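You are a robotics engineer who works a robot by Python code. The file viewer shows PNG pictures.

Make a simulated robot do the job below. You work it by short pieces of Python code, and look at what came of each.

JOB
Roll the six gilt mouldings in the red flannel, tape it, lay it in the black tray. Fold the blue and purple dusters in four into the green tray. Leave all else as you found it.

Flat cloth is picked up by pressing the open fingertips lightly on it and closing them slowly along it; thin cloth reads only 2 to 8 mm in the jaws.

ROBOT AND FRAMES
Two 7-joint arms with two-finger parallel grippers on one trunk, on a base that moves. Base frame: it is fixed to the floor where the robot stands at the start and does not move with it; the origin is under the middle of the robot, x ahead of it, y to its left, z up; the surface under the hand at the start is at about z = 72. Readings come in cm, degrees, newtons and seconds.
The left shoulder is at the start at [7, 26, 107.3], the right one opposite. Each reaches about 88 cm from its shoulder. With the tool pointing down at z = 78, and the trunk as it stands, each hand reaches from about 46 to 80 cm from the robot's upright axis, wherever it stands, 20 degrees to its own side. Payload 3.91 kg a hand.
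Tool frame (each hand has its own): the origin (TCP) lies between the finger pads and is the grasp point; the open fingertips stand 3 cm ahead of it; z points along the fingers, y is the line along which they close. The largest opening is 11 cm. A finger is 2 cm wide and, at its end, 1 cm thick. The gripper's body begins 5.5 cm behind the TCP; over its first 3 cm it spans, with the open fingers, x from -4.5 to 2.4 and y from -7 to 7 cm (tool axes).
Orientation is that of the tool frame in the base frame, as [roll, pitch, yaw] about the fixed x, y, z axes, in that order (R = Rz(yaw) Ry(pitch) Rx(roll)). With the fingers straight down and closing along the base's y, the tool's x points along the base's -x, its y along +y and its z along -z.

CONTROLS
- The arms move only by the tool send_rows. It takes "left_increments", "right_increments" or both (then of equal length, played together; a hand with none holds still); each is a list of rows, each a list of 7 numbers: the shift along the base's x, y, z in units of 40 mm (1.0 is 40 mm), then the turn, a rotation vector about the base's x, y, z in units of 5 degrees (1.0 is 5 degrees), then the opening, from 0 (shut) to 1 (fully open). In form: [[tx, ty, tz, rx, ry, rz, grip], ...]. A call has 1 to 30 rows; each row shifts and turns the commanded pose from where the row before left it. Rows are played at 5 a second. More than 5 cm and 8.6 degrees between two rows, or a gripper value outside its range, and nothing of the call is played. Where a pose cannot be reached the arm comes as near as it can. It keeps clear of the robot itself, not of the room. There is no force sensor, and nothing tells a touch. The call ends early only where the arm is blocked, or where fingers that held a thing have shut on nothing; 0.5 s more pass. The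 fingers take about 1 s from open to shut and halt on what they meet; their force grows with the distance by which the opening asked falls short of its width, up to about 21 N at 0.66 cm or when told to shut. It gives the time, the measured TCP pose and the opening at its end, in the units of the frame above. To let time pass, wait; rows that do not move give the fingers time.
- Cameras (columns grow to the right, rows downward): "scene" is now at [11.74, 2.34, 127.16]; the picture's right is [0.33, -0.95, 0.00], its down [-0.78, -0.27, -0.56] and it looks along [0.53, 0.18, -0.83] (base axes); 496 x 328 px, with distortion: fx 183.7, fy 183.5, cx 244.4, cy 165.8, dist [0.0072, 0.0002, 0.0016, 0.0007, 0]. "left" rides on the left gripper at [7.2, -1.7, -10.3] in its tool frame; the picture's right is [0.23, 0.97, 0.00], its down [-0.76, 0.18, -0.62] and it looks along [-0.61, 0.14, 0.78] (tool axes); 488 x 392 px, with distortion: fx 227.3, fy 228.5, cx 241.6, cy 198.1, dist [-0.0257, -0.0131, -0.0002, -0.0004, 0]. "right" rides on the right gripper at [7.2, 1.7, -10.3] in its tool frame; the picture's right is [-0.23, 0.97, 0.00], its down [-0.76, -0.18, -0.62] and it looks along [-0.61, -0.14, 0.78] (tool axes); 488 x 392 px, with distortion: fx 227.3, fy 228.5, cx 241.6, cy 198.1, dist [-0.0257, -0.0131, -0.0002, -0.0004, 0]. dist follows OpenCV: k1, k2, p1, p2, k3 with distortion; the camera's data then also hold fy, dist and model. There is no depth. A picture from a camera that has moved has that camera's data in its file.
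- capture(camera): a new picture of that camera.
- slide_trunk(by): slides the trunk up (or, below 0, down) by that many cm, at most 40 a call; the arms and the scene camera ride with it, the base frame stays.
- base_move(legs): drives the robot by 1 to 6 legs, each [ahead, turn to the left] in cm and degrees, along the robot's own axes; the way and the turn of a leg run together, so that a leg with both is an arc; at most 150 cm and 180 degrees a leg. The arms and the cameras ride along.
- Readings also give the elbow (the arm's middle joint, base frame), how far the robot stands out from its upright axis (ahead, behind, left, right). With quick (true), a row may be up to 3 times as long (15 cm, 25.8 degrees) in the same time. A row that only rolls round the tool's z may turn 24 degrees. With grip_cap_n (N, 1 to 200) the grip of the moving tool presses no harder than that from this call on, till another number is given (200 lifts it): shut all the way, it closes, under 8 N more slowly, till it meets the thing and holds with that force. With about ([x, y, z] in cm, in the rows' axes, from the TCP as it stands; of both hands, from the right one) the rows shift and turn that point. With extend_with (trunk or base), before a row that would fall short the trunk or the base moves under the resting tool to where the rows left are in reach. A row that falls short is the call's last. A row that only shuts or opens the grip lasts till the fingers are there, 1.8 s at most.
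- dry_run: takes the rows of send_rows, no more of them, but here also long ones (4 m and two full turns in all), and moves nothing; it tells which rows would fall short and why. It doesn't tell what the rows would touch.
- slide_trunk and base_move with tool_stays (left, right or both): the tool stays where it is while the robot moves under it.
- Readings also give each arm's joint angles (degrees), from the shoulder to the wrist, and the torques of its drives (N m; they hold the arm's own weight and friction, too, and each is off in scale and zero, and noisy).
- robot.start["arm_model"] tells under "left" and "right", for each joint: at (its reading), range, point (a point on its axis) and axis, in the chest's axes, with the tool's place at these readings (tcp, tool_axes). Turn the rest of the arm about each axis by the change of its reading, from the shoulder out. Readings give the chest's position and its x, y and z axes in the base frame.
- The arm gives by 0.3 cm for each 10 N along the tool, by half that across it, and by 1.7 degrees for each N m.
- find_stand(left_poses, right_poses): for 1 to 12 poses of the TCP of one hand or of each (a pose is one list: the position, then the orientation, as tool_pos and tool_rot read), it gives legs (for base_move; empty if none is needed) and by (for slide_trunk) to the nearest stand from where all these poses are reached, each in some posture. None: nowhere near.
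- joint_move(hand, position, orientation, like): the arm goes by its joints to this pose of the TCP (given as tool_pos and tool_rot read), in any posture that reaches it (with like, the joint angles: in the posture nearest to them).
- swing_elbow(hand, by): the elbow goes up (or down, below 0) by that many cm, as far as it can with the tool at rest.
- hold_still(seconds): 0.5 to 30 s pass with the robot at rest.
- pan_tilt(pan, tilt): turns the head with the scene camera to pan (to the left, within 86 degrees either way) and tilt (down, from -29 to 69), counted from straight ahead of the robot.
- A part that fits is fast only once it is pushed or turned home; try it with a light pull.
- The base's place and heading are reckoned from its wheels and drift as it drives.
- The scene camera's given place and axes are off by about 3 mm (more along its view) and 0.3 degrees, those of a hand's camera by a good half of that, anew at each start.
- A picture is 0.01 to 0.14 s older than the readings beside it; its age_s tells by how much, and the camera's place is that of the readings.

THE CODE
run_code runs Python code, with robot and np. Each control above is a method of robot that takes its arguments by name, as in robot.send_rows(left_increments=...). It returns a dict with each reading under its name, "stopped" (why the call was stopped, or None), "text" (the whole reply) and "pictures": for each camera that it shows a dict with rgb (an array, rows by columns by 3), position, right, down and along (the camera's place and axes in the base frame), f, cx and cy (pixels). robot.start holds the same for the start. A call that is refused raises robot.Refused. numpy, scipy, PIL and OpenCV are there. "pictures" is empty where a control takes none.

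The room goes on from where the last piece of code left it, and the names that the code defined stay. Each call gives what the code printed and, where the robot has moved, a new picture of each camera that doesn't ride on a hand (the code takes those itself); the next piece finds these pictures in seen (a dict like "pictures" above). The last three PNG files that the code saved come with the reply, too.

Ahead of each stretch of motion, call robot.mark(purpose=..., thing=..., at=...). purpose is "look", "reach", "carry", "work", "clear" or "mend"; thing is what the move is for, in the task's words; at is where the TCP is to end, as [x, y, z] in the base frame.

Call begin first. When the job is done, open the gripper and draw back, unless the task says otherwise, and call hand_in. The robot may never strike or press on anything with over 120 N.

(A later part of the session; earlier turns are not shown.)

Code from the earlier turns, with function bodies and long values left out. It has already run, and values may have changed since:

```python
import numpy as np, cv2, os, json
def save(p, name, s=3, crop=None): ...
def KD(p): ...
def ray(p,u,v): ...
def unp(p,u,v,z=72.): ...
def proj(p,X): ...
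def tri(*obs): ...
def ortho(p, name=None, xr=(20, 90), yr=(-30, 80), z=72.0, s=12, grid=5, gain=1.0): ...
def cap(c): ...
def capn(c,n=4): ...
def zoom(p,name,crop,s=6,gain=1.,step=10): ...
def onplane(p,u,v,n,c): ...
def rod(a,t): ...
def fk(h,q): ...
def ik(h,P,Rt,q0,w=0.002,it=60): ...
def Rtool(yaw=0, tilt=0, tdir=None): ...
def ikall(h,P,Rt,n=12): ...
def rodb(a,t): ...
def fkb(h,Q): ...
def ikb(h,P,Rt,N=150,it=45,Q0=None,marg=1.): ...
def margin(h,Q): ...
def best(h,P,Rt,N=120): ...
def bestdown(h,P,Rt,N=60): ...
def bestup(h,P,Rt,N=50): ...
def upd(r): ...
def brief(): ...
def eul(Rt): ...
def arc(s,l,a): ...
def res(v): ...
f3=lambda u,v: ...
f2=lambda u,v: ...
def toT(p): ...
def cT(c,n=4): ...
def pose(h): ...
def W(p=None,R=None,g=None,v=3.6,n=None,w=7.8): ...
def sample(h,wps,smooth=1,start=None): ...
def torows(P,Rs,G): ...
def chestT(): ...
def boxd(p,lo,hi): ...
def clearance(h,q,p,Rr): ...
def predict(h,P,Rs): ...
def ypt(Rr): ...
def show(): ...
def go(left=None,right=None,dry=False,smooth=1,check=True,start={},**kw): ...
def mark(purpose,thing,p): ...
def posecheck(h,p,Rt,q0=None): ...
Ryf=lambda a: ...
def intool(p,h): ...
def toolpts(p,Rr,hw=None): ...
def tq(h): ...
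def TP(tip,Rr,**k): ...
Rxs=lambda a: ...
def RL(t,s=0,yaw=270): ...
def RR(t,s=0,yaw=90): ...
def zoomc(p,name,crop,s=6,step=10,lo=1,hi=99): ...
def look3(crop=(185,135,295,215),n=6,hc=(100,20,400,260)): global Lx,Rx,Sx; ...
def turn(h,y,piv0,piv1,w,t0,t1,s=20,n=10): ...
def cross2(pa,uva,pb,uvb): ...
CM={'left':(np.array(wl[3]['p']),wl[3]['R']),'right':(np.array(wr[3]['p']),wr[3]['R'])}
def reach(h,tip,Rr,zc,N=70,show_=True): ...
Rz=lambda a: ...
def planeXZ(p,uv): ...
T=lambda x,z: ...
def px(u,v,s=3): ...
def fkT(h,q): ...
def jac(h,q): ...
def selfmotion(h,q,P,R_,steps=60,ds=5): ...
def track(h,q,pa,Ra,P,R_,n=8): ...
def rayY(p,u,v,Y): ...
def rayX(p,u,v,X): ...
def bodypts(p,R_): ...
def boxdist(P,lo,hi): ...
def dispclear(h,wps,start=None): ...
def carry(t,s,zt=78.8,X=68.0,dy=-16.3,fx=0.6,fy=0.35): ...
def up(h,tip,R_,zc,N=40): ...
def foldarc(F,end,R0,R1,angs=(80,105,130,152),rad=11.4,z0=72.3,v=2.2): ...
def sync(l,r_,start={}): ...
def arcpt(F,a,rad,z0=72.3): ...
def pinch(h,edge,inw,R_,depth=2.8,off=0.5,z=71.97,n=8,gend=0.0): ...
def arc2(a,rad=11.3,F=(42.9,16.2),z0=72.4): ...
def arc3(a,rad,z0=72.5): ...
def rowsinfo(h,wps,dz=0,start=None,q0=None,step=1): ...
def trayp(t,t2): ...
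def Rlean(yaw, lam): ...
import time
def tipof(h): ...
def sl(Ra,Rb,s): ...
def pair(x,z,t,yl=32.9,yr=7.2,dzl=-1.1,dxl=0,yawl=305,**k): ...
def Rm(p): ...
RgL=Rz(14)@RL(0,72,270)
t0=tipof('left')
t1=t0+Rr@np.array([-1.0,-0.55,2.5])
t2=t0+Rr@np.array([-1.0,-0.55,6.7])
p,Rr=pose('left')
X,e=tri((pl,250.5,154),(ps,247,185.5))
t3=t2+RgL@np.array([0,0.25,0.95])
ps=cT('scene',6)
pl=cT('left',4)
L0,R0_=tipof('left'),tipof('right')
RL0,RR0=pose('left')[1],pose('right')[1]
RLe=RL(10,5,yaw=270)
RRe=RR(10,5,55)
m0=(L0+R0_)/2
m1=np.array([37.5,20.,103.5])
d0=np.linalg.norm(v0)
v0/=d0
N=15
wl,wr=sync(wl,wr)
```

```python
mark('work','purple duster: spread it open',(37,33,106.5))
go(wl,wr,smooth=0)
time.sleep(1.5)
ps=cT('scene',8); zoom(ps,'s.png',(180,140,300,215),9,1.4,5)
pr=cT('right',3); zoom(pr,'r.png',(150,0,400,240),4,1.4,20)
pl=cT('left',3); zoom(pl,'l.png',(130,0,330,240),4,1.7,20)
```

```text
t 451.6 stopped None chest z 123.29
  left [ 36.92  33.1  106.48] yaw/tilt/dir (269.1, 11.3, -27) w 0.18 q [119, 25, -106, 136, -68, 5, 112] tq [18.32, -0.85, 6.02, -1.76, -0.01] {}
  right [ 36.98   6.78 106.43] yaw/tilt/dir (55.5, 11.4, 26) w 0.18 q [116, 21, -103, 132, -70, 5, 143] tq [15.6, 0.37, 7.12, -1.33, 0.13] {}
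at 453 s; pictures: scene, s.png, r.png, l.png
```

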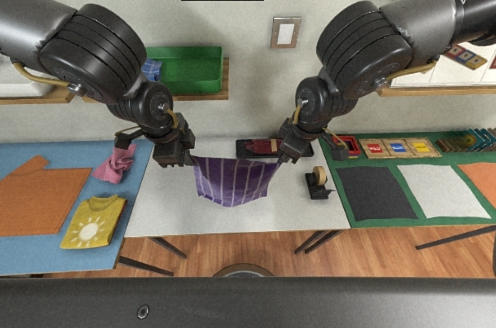

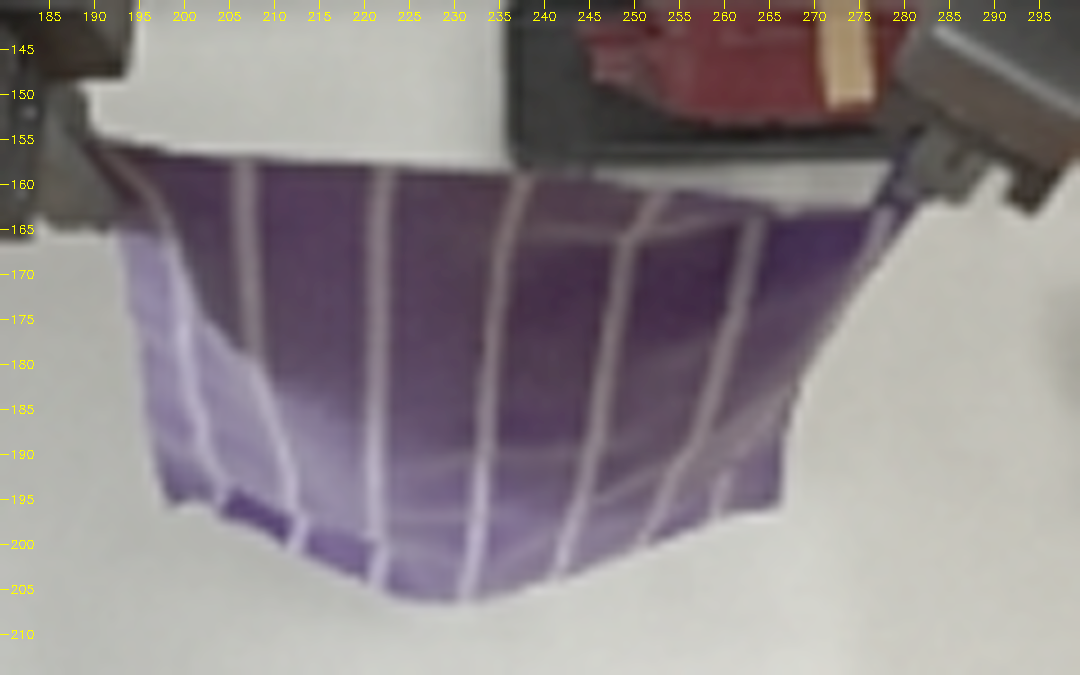

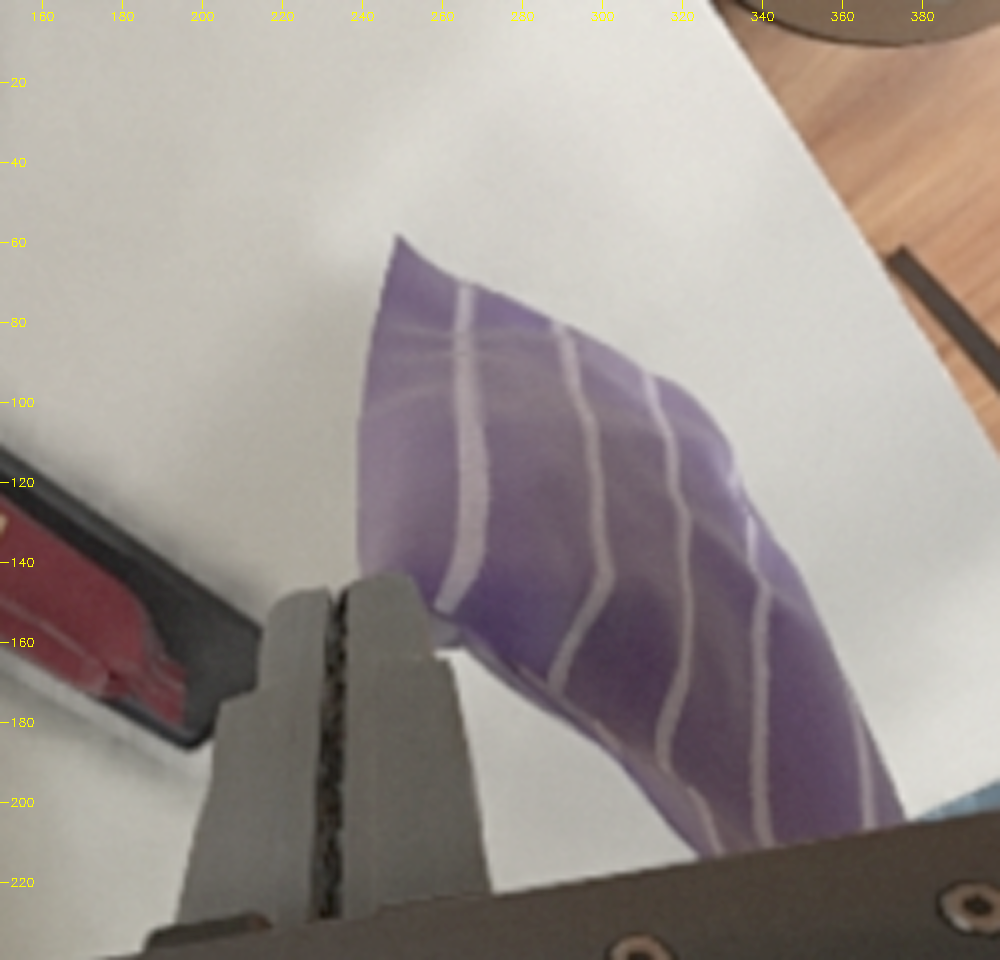

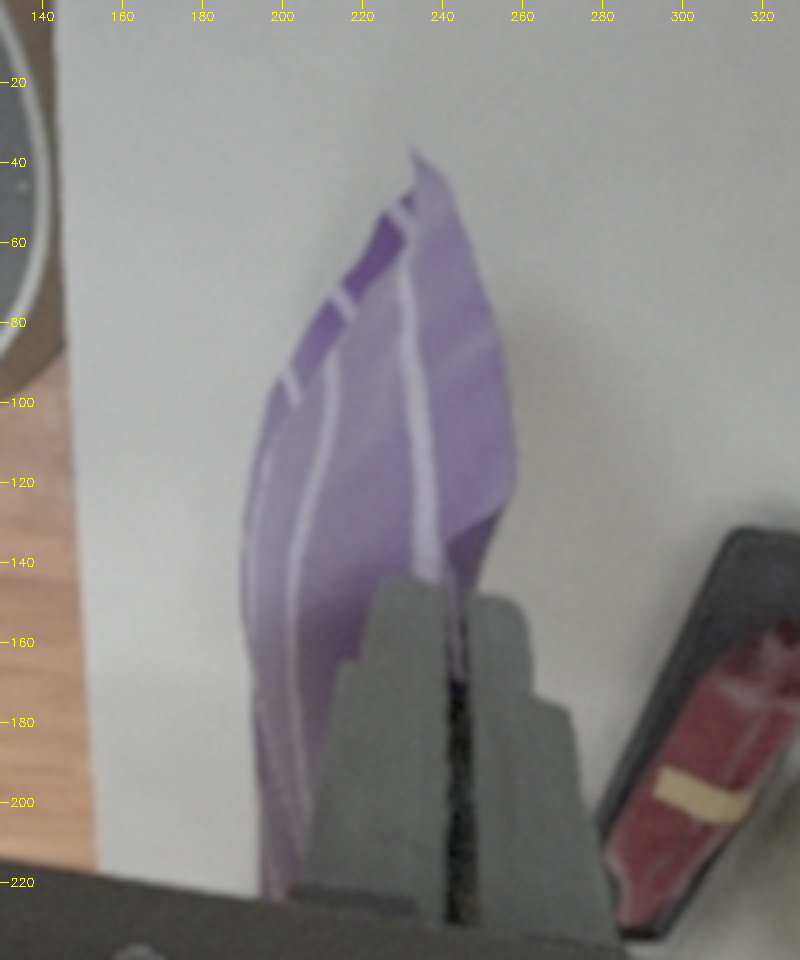

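```python
for nm,obs in [('LL',((pl,232,36),(ps,198,195.5))),('LR',((pr,249,58),(ps,266.3,196))),('S low L1',((pl,227.5,50.5),(ps,203.7,196.5))),('S low L2',((pl,213.5,71.5),(ps,212.3,201))),('S low L3',((pl,201,92),(ps,221.3,205.3))),('S low R1',((pr,265.5,70),(ps,259.3,197))),('S low R2',((pr,289,79.5),(ps,251,200.3))),('S low R3',((pr,311.5,92.5),(ps,242,204))),('topR1',((pr,261,153),(ps,277.5,162.7))),('topR2',((pr,288,173),(ps,263.5,163)))]:
    X,e=tri(*obs); print(nm,X.round(1),e)
print(tipof('left'),tipof('right'))
for a in [(206.8,157),(222.3,158),(237.5,159),(253,161)]:
    o,d=ray(ps,*a); print(a,(o+d*(36.8-o[0])/d[0]).round(1))
```

```text
LL [39.2 36.  79.3] [0.13, 0.13]
LR [40.5  9.1 73.4] [0.17, 0.17]
S low L1 [39.  34.  78.4] [0.08, 0.08]
S low L2 [37.5 30.7 77.5] [0.15, 0.15]
S low L3 [35.9 27.2 77. ] [0.23, 0.23]
S low R1 [39.7 12.1 74.4] [0.17, 0.17]
S low R2 [37.8 15.7 75.7] [0.19, 0.19]
S low R3 [36.1 19.4 76.9] [0.06, 0.06]
topR1 [ 37.7   8.9 100.9] [0.09, 0.09]
topR2 [ 38.2  12.8 100.1] [0.22, 0.22]
[ 37.44  32.83 103.54] [ 37.51   7.04 103.49]
(206.8, 157) [ 36.8  28.1 105.8]
(222.3, 158) [ 36.8  24.2 105.2]
(237.5, 159) [ 36.8  20.2 104.6]
(253, 161) [ 36.8  16.1 103.5]
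at 453 s; pictures: none, as the robot has not moved
```

```python
wl=[TP((36.8,33.3,102.0),RL(10,3,yaw=270),n=4)]; wr=[TP((36.8,6.7,104.6),RR(10,5,50),n=4)]
go(wl,wr)
time.sleep(1.0)
ps=cT('scene',8); zoom(ps,'s.png',(180,140,300,215),9,1.4,5)
pr=cT('right',3); zoom(pr,'r.png',(150,0,400,240),4,1.4,20)
pl=cT('left',3); zoom(pl,'l.png',(130,0,330,240),4,1.7,20)
```

```text
t 454.5 stopped None chest z 123.29
  left [ 36.32  33.45 104.91] yaw/tilt/dir (269.7, 10.4, -17) w 0.18 q [118, 23, -107, 137, -69, 2, 114] tq [19.12, 0.08, 5.9, -1.57, -0.29] {}
  right [ 36.26   6.42 107.58] yaw/tilt/dir (50.2, 11.0, 29) w 0.18 q [118, 22, -102, 133, -70, 7, 149] tq [15.0, -0.41, 6.98, -1.45, -0.03] {}
at 455 s; pictures: scene, s.png, r.png, l.png
```

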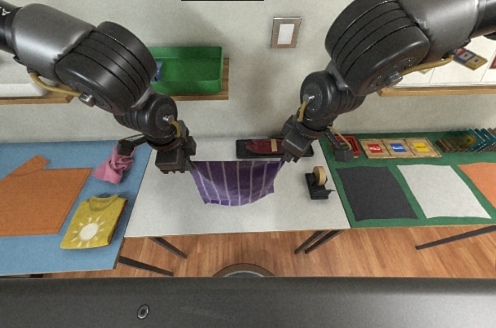

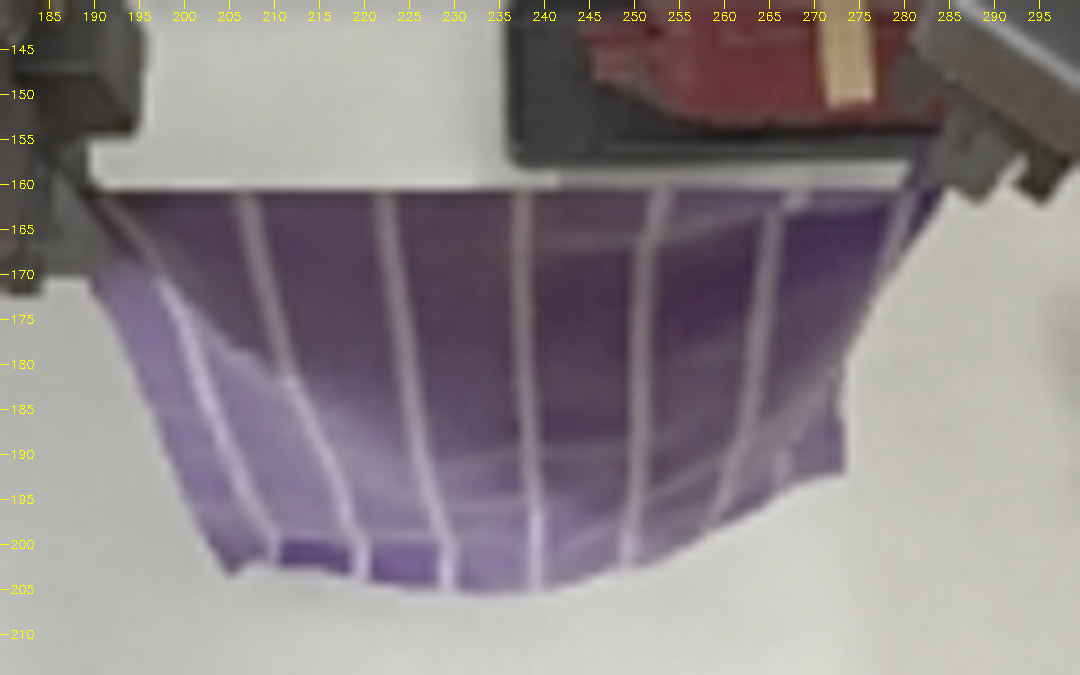

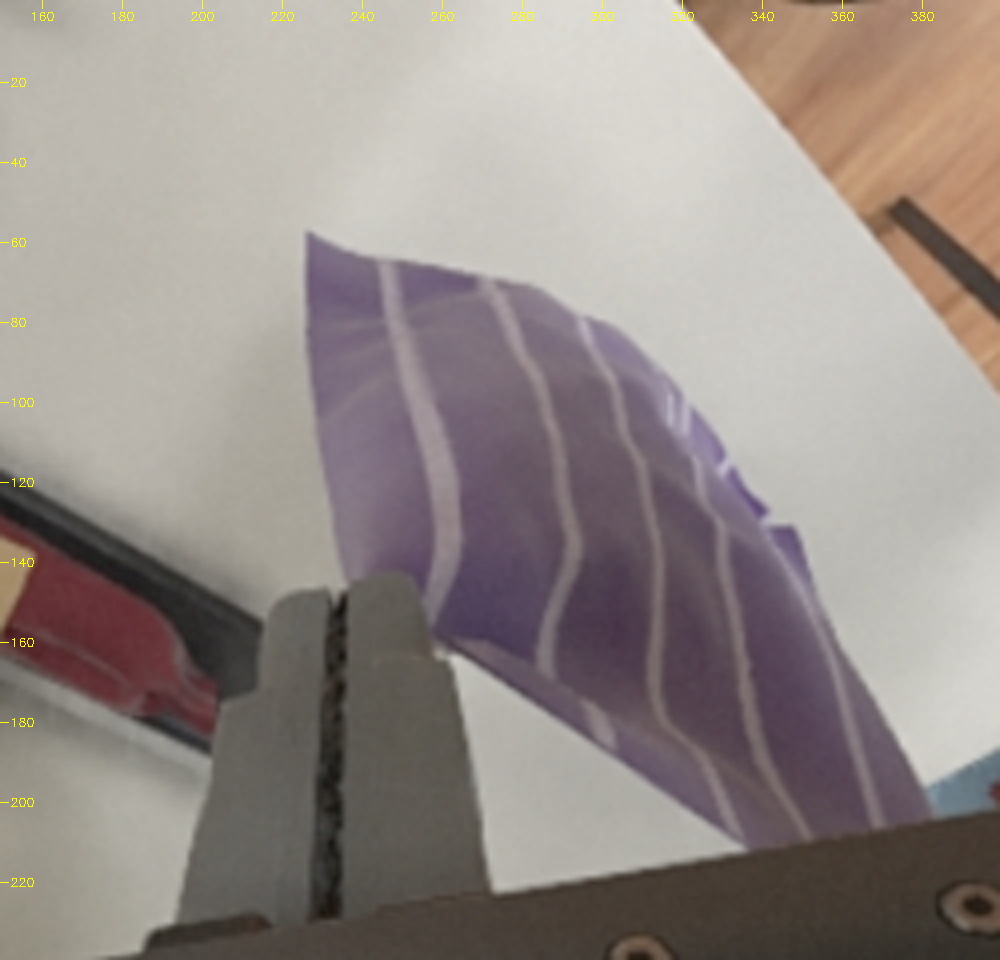

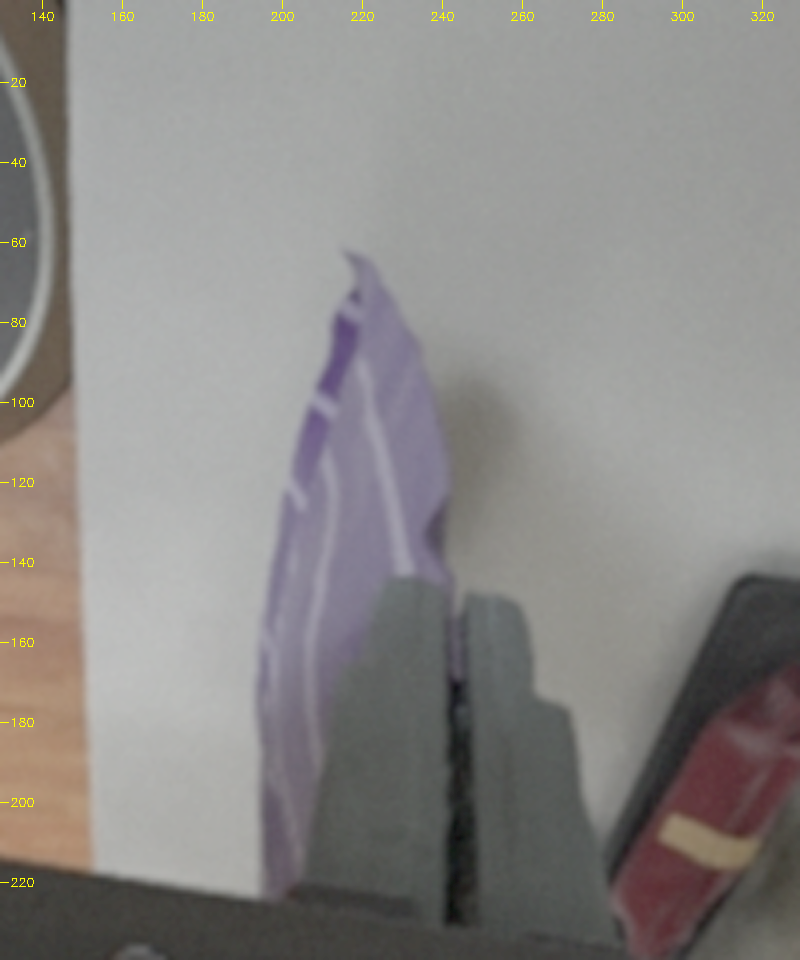

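```python
def pair2(x,z,t,yw,**k): return TP((x,33.3,z-0.5),RL(t,3,yaw=270),**k),TP((x,6.75,z+2.0),RR(t,5,yw),**k)
pts=[(37,100.3,11,50),(40,97.0,16,48),(48,89.6,26,43),(55.8,83.6,32,40)]
wl=[];wr=[]
for x,z,t,yw in pts:
    a,b=pair2(x,z,t,yw,v=1.9); wl.append(a); wr.append(b)
wl[0]['n']=2
wl,wr=sync(wl,wr)
go(wl,wr,dry=True)
```

```text
rows {'left': 17, 'right': 17}
 pred left err 0.0 margin 6 {'shelfL': 3.6, 'tray': 5.3} q [89, 21, -120, 101, -50, -37, 76]
 pred right err 0.0 margin 10 {} q [90, 19, -115, 99, -51, -34, 122]
every row is in reach
at 455 s; pictures: scene
```

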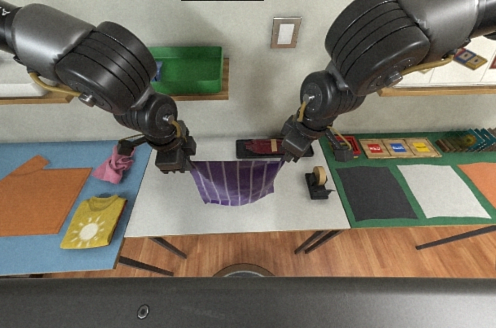

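```python
mark('work','purple duster: lay the lower half for the first fold',(54.2,33.4,85.6))
go(wl,wr)
ps=cT('scene',16); zoom(ps,'s.png',(190,135,295,215),10,1.4,5)
ortho(ps,'o.png',xr=(30,62),yr=(-2,42),z=72.2,s=22,grid=2,gain=1.3)
pr=cT('right',4); zoom(pr,'r.png',(0,0,488,260),2,1.4,50)
pl=cT('left',4)
```

```text
t 458.7 stopped None chest z 123.21
  left [54.25 33.49 85.62] yaw/tilt/dir (269.5, 32.0, -5) w 0.18 q [89, 21, -120, 101, -50, -37, 76] tq [24.05, 0.07, 6.62, -0.03, 0.23] {'shelfL': 3.6}
  right [54.3   6.48 88.08] yaw/tilt/dir (41.5, 32.7, 9) w 0.18 q [90, 18, -116, 99, -51, -34, 122] tq [20.07, -0.03, 8.43, 1.36, 0.4] {}
at 459 s; pictures: scene, s.png, o.png, r.png
```

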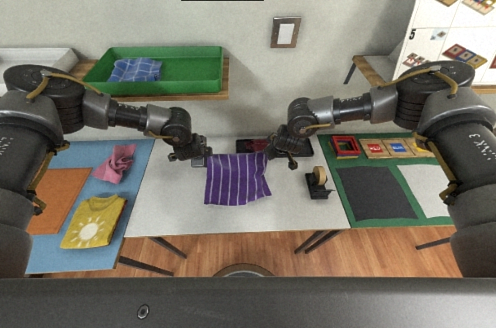

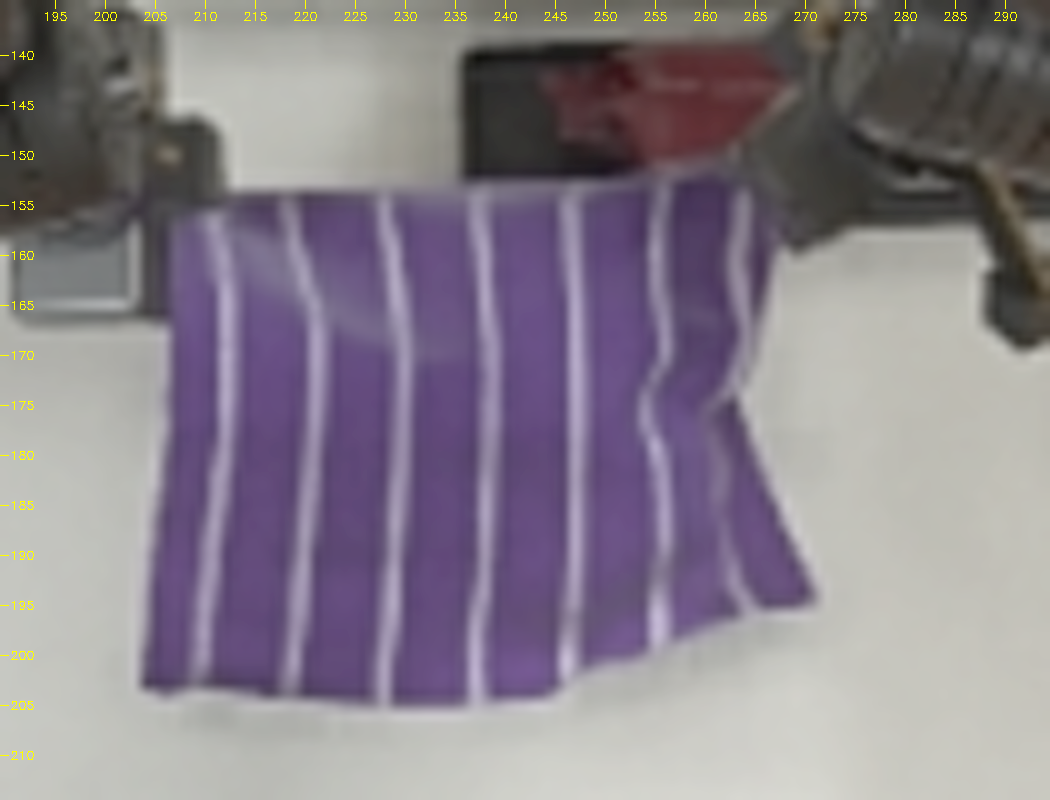

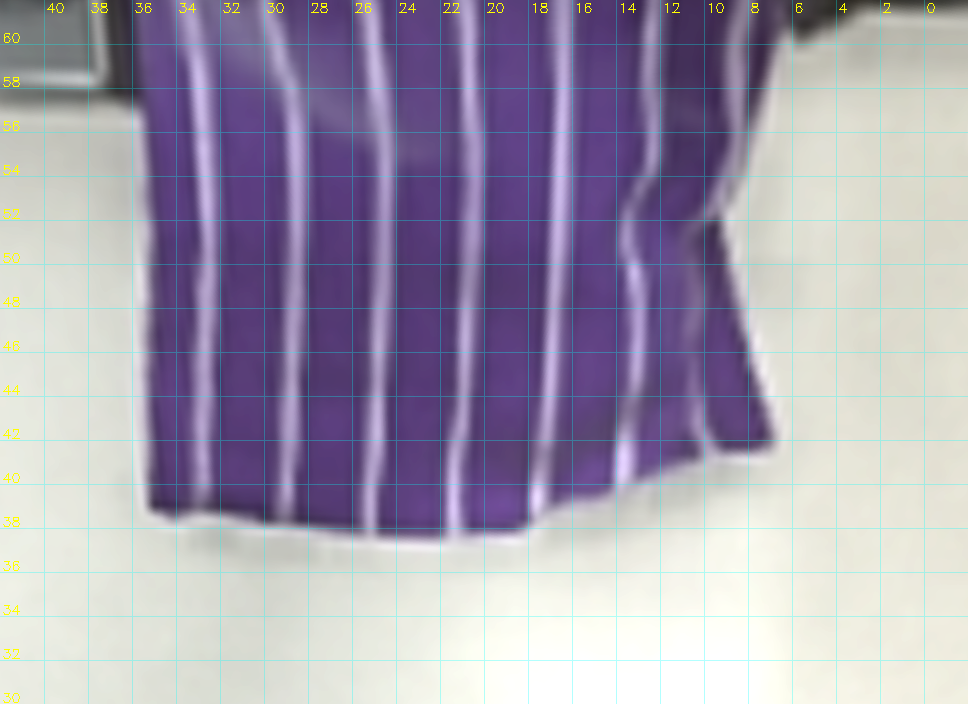

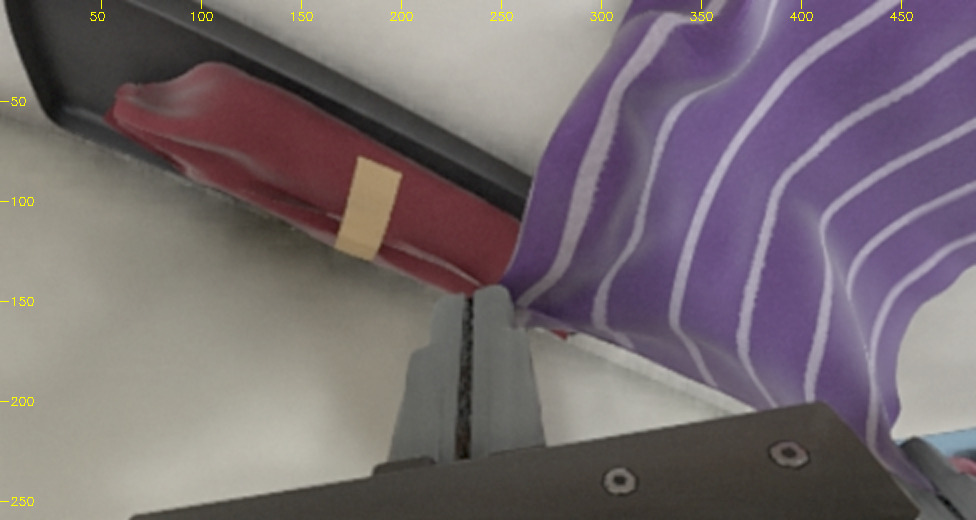

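```python
a,b=pair2(59.3,83.8,42,40,v=1.2,w=4)
wl,wr=sync([a],[b])
rowsinfo('left',wl); go(wl,wr,dry=True)
```

```text
0 [55.8 33.3 83.1] [  89   21 -120  101  -50  -37   76] 0.0 {'shelfL': np.float64(3.6), 'tray': np.float64(5.3)}
1 [57.  33.3 83.1] [  89   21 -121  100  -48  -40   75] 0.0 {'shelfL': np.float64(3.6), 'tray': np.float64(5.4)}
2 [58.1 33.3 83.2] [  88   21 -122  100  -45  -44   72] 0.0 {'shelfL': np.float64(3.7), 'tray': np.float64(5.6)}
3 [59.3 33.3 83.3] [  88   21 -123   99  -41  -47   69] 0.0 {'shelfL': np.float64(3.9), 'tray': np.float64(5.9)}
rows {'left': 3, 'right': 3}
 pred left err 0.0 margin 24 {'shelfL': 3.6, 'tray': 5.3} q [88, 21, -123, 99, -41, -47, 69]
 pred right err 0.0 margin 29 {} q [88, 19, -118, 97, -42, -44, 115]
every row is in reach
at 459 s; pictures: scene
```

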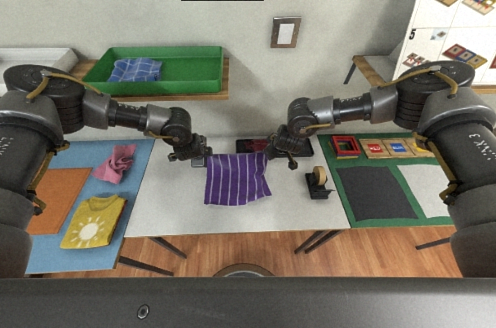

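```python
go(wl,wr)
ps=cT('scene',16); zoom(ps,'s.png',(190,135,295,215),10,1.4,5)
ortho(ps,'o.png',xr=(30,62),yr=(-2,42),z=72.2,s=22,grid=2,gain=1.3)
pr=cT('right',4); zoom(pr,'r.png',(0,0,488,260),2,1.4,50)
pl=cT('left',4)
```

```text
t 460.0 stopped None chest z 123.2
  left [57.25 33.45 85.56] yaw/tilt/dir (269.0, 42.1, -5) w 0.18 q [88, 21, -123, 99, -41, -47, 69] tq [23.98, -0.03, 6.19, 0.08, 0.36] {'shelfL': 3.9}
  right [57.31  6.51 88.07] yaw/tilt/dir (41.7, 42.2, 8) w 0.18 q [89, 19, -119, 97, -41, -43, 115] tq [20.01, -0.58, 8.52, 0.42, 0.6] {}
at 460 s; pictures: scene, s.png, o.png, r.png
```

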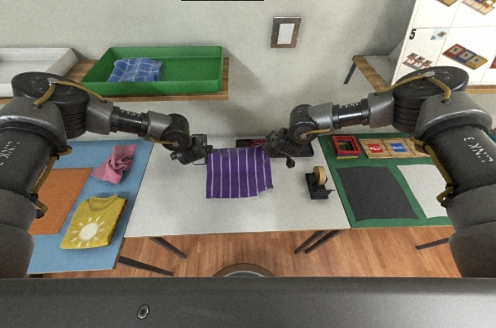

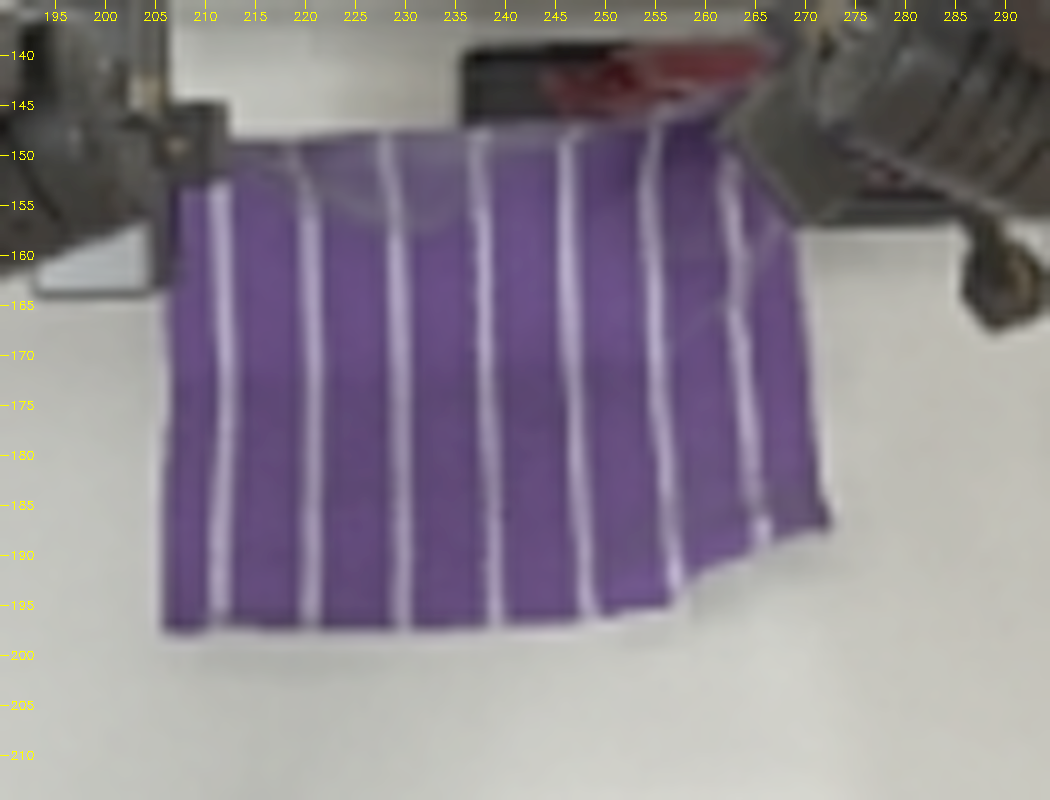

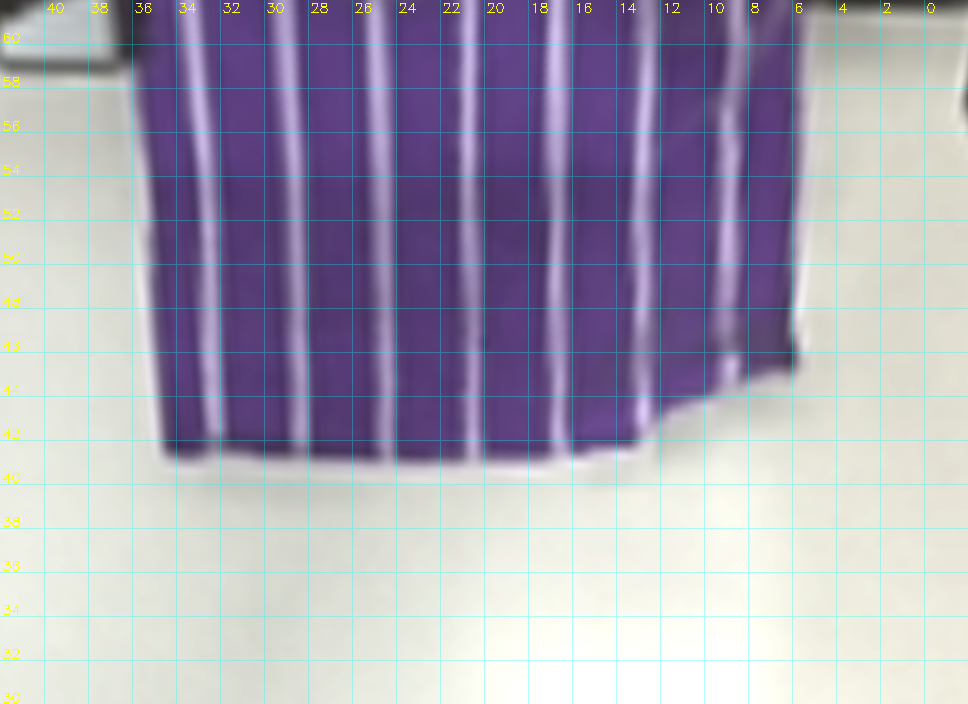

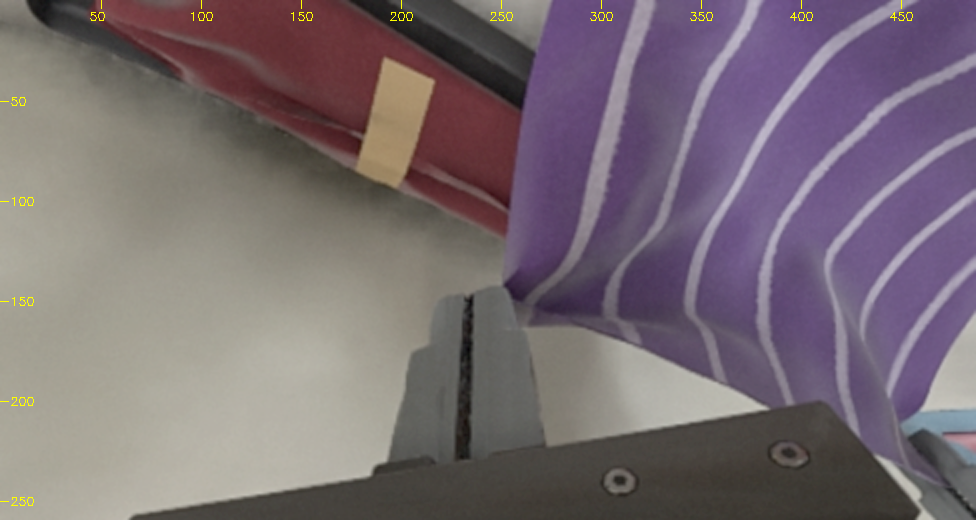

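```python
for a in [(218.7,149),(228,147.8),(237.3,147.5),(246.5,147),(255,146.3)]:
    o,d=ray(ps,*a); print(a,(o+d*(58.5-o[0])/d[0]).round(1))
print([unp(ps,*a,72.2).round(1) for a in [(205.7,197.7),(211.3,197),(220.5,197.3),(229.8,197.3),(239,197),(248.3,196.3),(257,194)]])
RLf=RL(25,0,yaw=270); RRf=RR(22,5,45)
endL=np.array([43.5,33.1,73.8]); endR=np.array([41.8,6.55,74.0])
wl=foldarc((55.7,33.3),endL+[0.9,0,0.4],pose('left')[1],RLf,angs=(88,110,132,152),rad=11.2)
wr=foldarc((55.7,6.75),endR+[0.9,0,0.4],pose('right')[1],RRf,angs=(90,112,133,153),rad=13.0)
wl[-1]['n']=3; wr[-1]['n']=3
wl,wr=sync(wl,wr)
for a,b in zip(wl,wr):
    ta=a['p']+3*a['R'][:,2]; tb=b['p']+3*b['R'][:,2]; print(ta.round(1),tb.round(1),np.linalg.norm(ta-tb).round(2),a['n'])
print(dispclear('right',wr))
go(wl,wr,dry=True)
```

```text
(218.7, 149) [58.5 28.6 83.3]
(228, 147.8) [58.5 24.6 83.9]
(237.3, 147.5) [58.5 20.6 83.9]
(246.5, 147) [58.5 16.7 84.1]
(255, 146.3) [58.5 13.2 84.4]
[array([41.3, 34.5, 72.2]), array([41.6, 32.2, 72.2]), array([41.3, 28.3, 72.2]), array([41.2, 24.4, 72.2]), array([41.2, 20.5, 72.2]), array([41.3, 16.6, 72.2]), array([42.3, 12.8, 72.2])]
[56.1 33.3 83.5] [55.7  6.8 85.3] 26.62 2
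[51.9 33.2 82.8] [50.8  6.7 84.4] 26.62 3
[48.2 33.2 80.6] [46.8  6.6 81.8] 26.62 3
[45.8 33.1 77.6] [44.1  6.6 78.2] 26.61 2
[44.4 33.1 74.2] [42.7  6.6 74.4] 26.61 3
8.2
rows {'left': 13, 'right': 13}
 pred left err 0.0 margin 22 {'shelfL': 3.9, 'tray': 5.9, 'table': 7.5} q [79, 17, -123, 107, -57, -46, 90]
 pred right err 0.0 margin 24 {} q [79, 18, -122, 108, -49, -42, 124]
every row is in reach
at 460 s; pictures: scene
```

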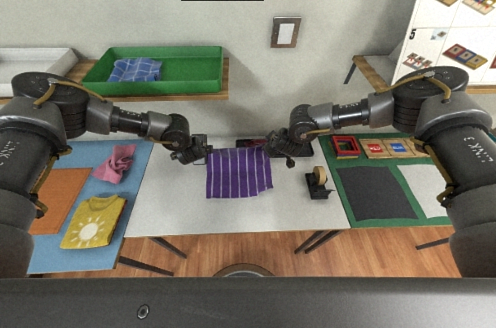

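```python
mark('work','purple duster: first fold',endL-3*RLf[:,2])
go(wl,wr)
ps=cT('scene',12); zoom(ps,'s.png',(190,150,295,215),10,1.4,5)
pl=cT('left',4); ortho(pl,'l.png',xr=(36,60),yr=(16,40),z=72.4,s=36,grid=1,gain=1.6)
pr=cT('right',4); zoom(pr,'r.png',(100,40,488,260),2.5 and 3,1.4,20)
```

```text
t 463.3 stopped None chest z 123.29
  left [43.09 33.16 76.88] yaw/tilt/dir (269.5, 25.0, 0) w 0.18 q [78, 17, -124, 107, -57, -46, 89] tq [20.72, -0.57, 5.9, 1.48, -0.12] {}
  right [41.49  6.31 77.11] yaw/tilt/dir (46.2, 22.5, 13) w 0.18 q [78, 18, -122, 108, -50, -42, 124] tq [17.33, 0.1, 7.03, 2.71, 0.29] {}
at 463 s; pictures: scene, s.png, l.png, r.png
```

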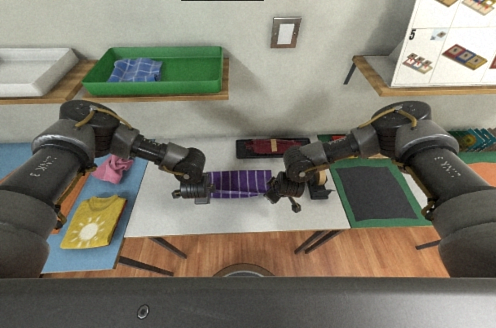

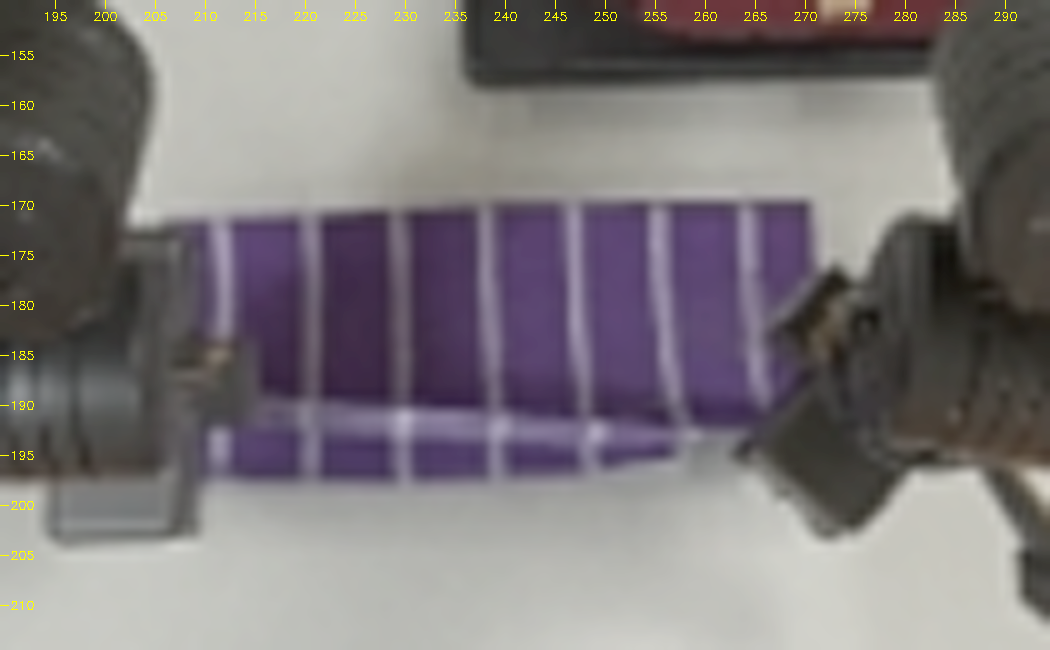

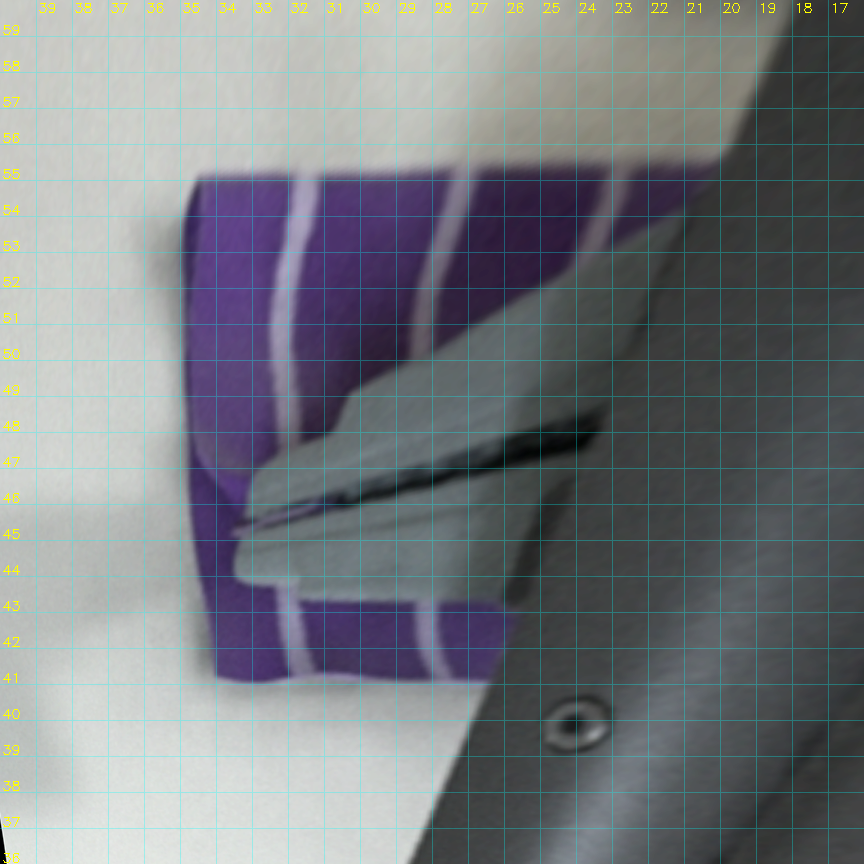

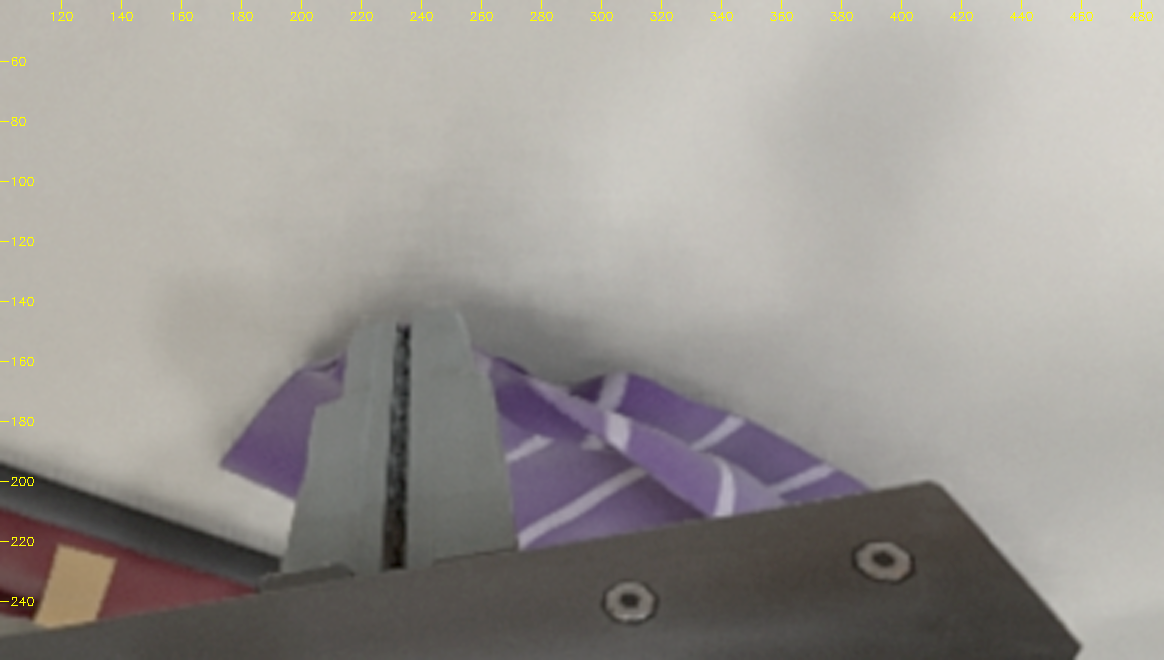

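```python
eL=np.array([44.3,33.1,74.0]); eR=np.array([42.6,6.5,74.3])
mark('clear','purple duster',(45,30,88))
Rr2=RR(10,8,75)
wl=[TP(eL,RLf,g=2.6,n=4),TP(eL+[-0.6,2.0,2.8],RLf,g=3,n=3),TP((44,33,85),RL(12,3,yaw=240),g=6,n=6)]
wr=[TP(eR,RRf,g=2.6,n=4),TP(eR+[-0.8,-1.0,3.2],RRf,g=3,n=3),TP((40,1,87),Rr2,g=3.3,n=6)]
print(dispclear('right',wr))
go(wl,wr)
ps=cT('scene',12); ortho(ps,'s.png',xr=(34,60),yr=(0,40),z=72.5,s=25,grid=2,gain=1.3)
pl=cT('left',4); zoom(pl,'l.png',(120,0,420,240),3,1.7,20)
pr=cT('right',4); zoom(pr,'r.png',(100,40,400,240),3,1.4,20)
```

```text
7.7
t 466.6 stopped None chest z 123.38
  left [43.43 33.18 87.91] yaw/tilt/dir (240.0, 12.4, -15) w 5.99 q [95, 21, -119, 115, -61, -19, 63] tq [21.63, -0.27, 5.95, 0.12, -0.04] {}
  right [39.57  0.57 89.99] yaw/tilt/dir (75.4, 13.0, 39) w 3.22 q [98, 30, -120, 123, -56, -18, 100] tq [16.33, -0.81, 7.69, 1.32, 0.23] {}
at 467 s; pictures: scene, s.png, l.png, r.png
```

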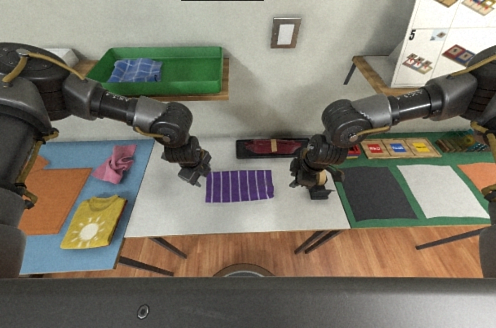

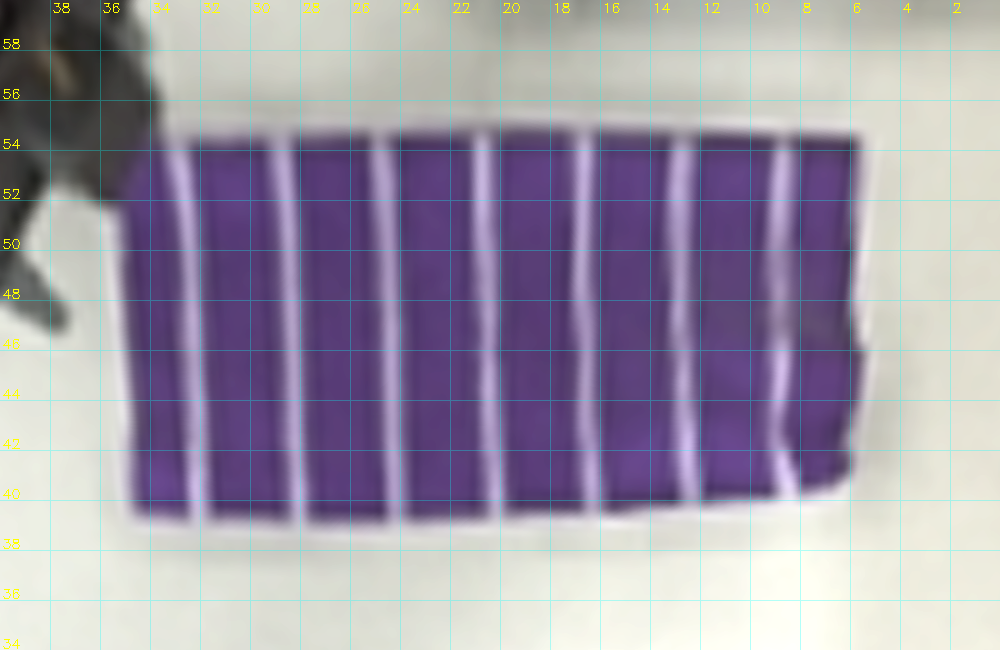

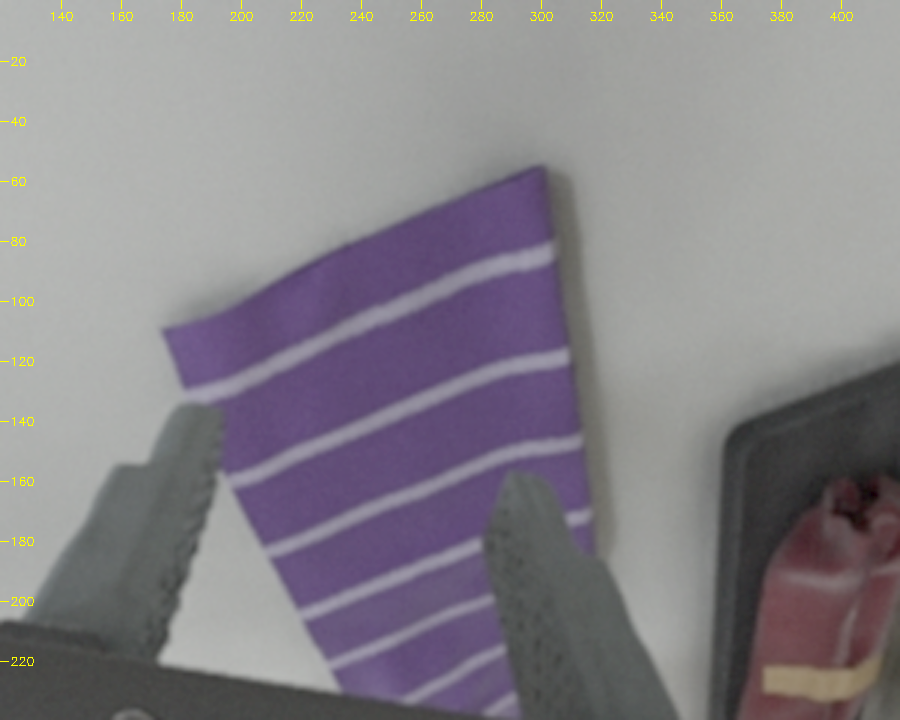

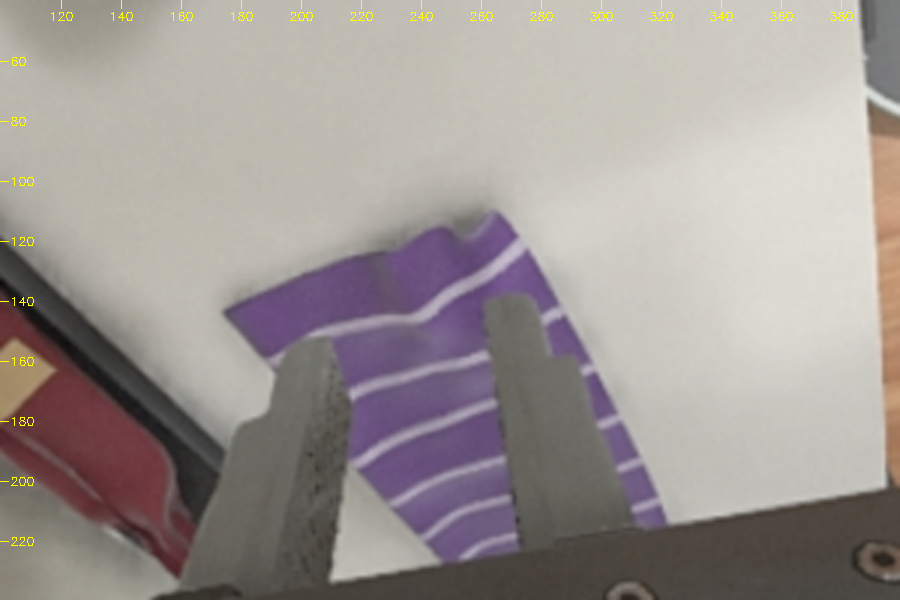

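```python
Rc_=Rtool(181)
cen=np.array([46.8,20.2,72.08]); cen2=np.array([45.4,20.0,72.08])
wl=[TP((45.5,25,79.5),RL(5,0,yaw=205),g=9),TP(cen+[0,0,2.6],Rc_,g=9,v=2.4),TP(cen+[0,0,0.9],Rc_,g=9,v=1.5),TP(cen,Rc_,g=9,v=0.6)]
wt=[TP(cen2,Rtool(269.5),g=9,n=15)]
rowsinfo('left',wl+wt,step=4)
go(left=wl+wt,dry=True)
```

```text
0 [44.1 33.  85. ] [  95   21 -119  115  -61  -19   63] 0.0 {}
4 [45.2 26.6 80.6] [  91    8 -121   98  -58  -10   33] 0.0 {'shelfL': np.float64(5.1)}
8 [46.5 21.4 75.9] [  86   -3 -127   79  -53    2    3] 0.0 {'shelfL': np.float64(4.0)}
12 [46.8 20.2 72.5] [  83   -7 -130   70  -51    5   -5] 0.0 {'shelfL': np.float64(5.6)}
16 [46.5 20.2 72.1] [  80   -6 -126   69  -54    3    9] 0.0 {'shelfL': np.float64(5.9)}
20 [46.1 20.1 72.1] [  78   -4 -120   69  -59   -1   30] 0.0 {'shelfL': np.float64(6.0)}
24 [45.8 20.1 72.1] [  75   -3 -114   68  -63   -5   51] 0.0 {'shelfL': np.float64(6.0)}
28 [45.4 20.  72.1] [  73   -2 -109   68  -67   -9   72] 0.0 {'shelfL': np.float64(5.9)}
rows {'left': 28}
 pred left err 0.0 margin 16 {'shelfL': 4.0, 'tray': 6.1} q [73, -2, -109, 68, -67, -9, 72]
every row is in reach
at 467 s; pictures: scene
```

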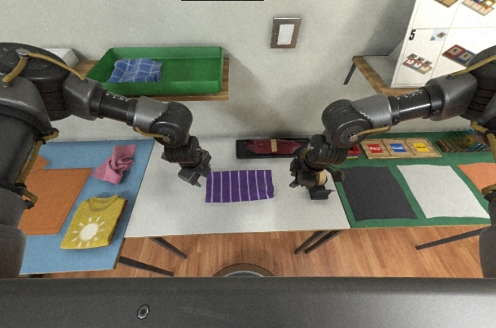

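```python
mark('reach','purple duster',cen+[0,0,3])
go(left=wl)
CM['left']=(cen-3*Rc_[:,2],Rc_); print('give',(pose('left')[0]-CM['left'][0]).round(2))
mark('work','purple duster: turn the strip for the second fold',cen2+[0,0,3])
cm=cen+(cen2-cen)/3; Rt=Rtool(211)
go(left=[TP(cm,Rt,g=9,n=5)],start={'left':CM['left']},smooth=0)
CM['left']=(cm-3*Rt[:,2],Rt)
ps=cT('scene',8); ortho(ps,'s.png',xr=(26,66),yr=(0,40),z=72.5,s=22,grid=2,gain=1.3)
```

```text
t 469.4 stopped None chest z 123.28
  left [46.86 20.11 75.25] yaw/tilt/dir (181.1, 0.2, -25) w 8.99 q [81, -6, -127, 69, -53, 4, -7] tq [22.94, -2.37, 4.5, -1.22, -0.01] {}
  right [39.52  0.58 89.96] yaw/tilt/dir (75.4, 13.0, 39) w 3.22 q [98, 30, -120, 123, -56, -18, 100] tq [16.82, -0.43, 7.42, 1.24, 0.37] {}
give [ 0.06 -0.09  0.17]
t 470.9 stopped None chest z 123.27
  left [46.4  20.09 75.25] yaw/tilt/dir (210.7, 0.2, 4) w 8.99 q [78, -4, -119, 68, -59, -1, 18] tq [21.99, -2.52, 5.48, -0.1, 0.07] {}
  right [39.49  0.56 89.95] yaw/tilt/dir (75.4, 13.0, 39) w 3.22 q [98, 30, -120, 123, -56, -18, 100] tq [17.03, -0.75, 7.4, 1.63, 0.31] {}
at 471 s; pictures: scene, s.png
```

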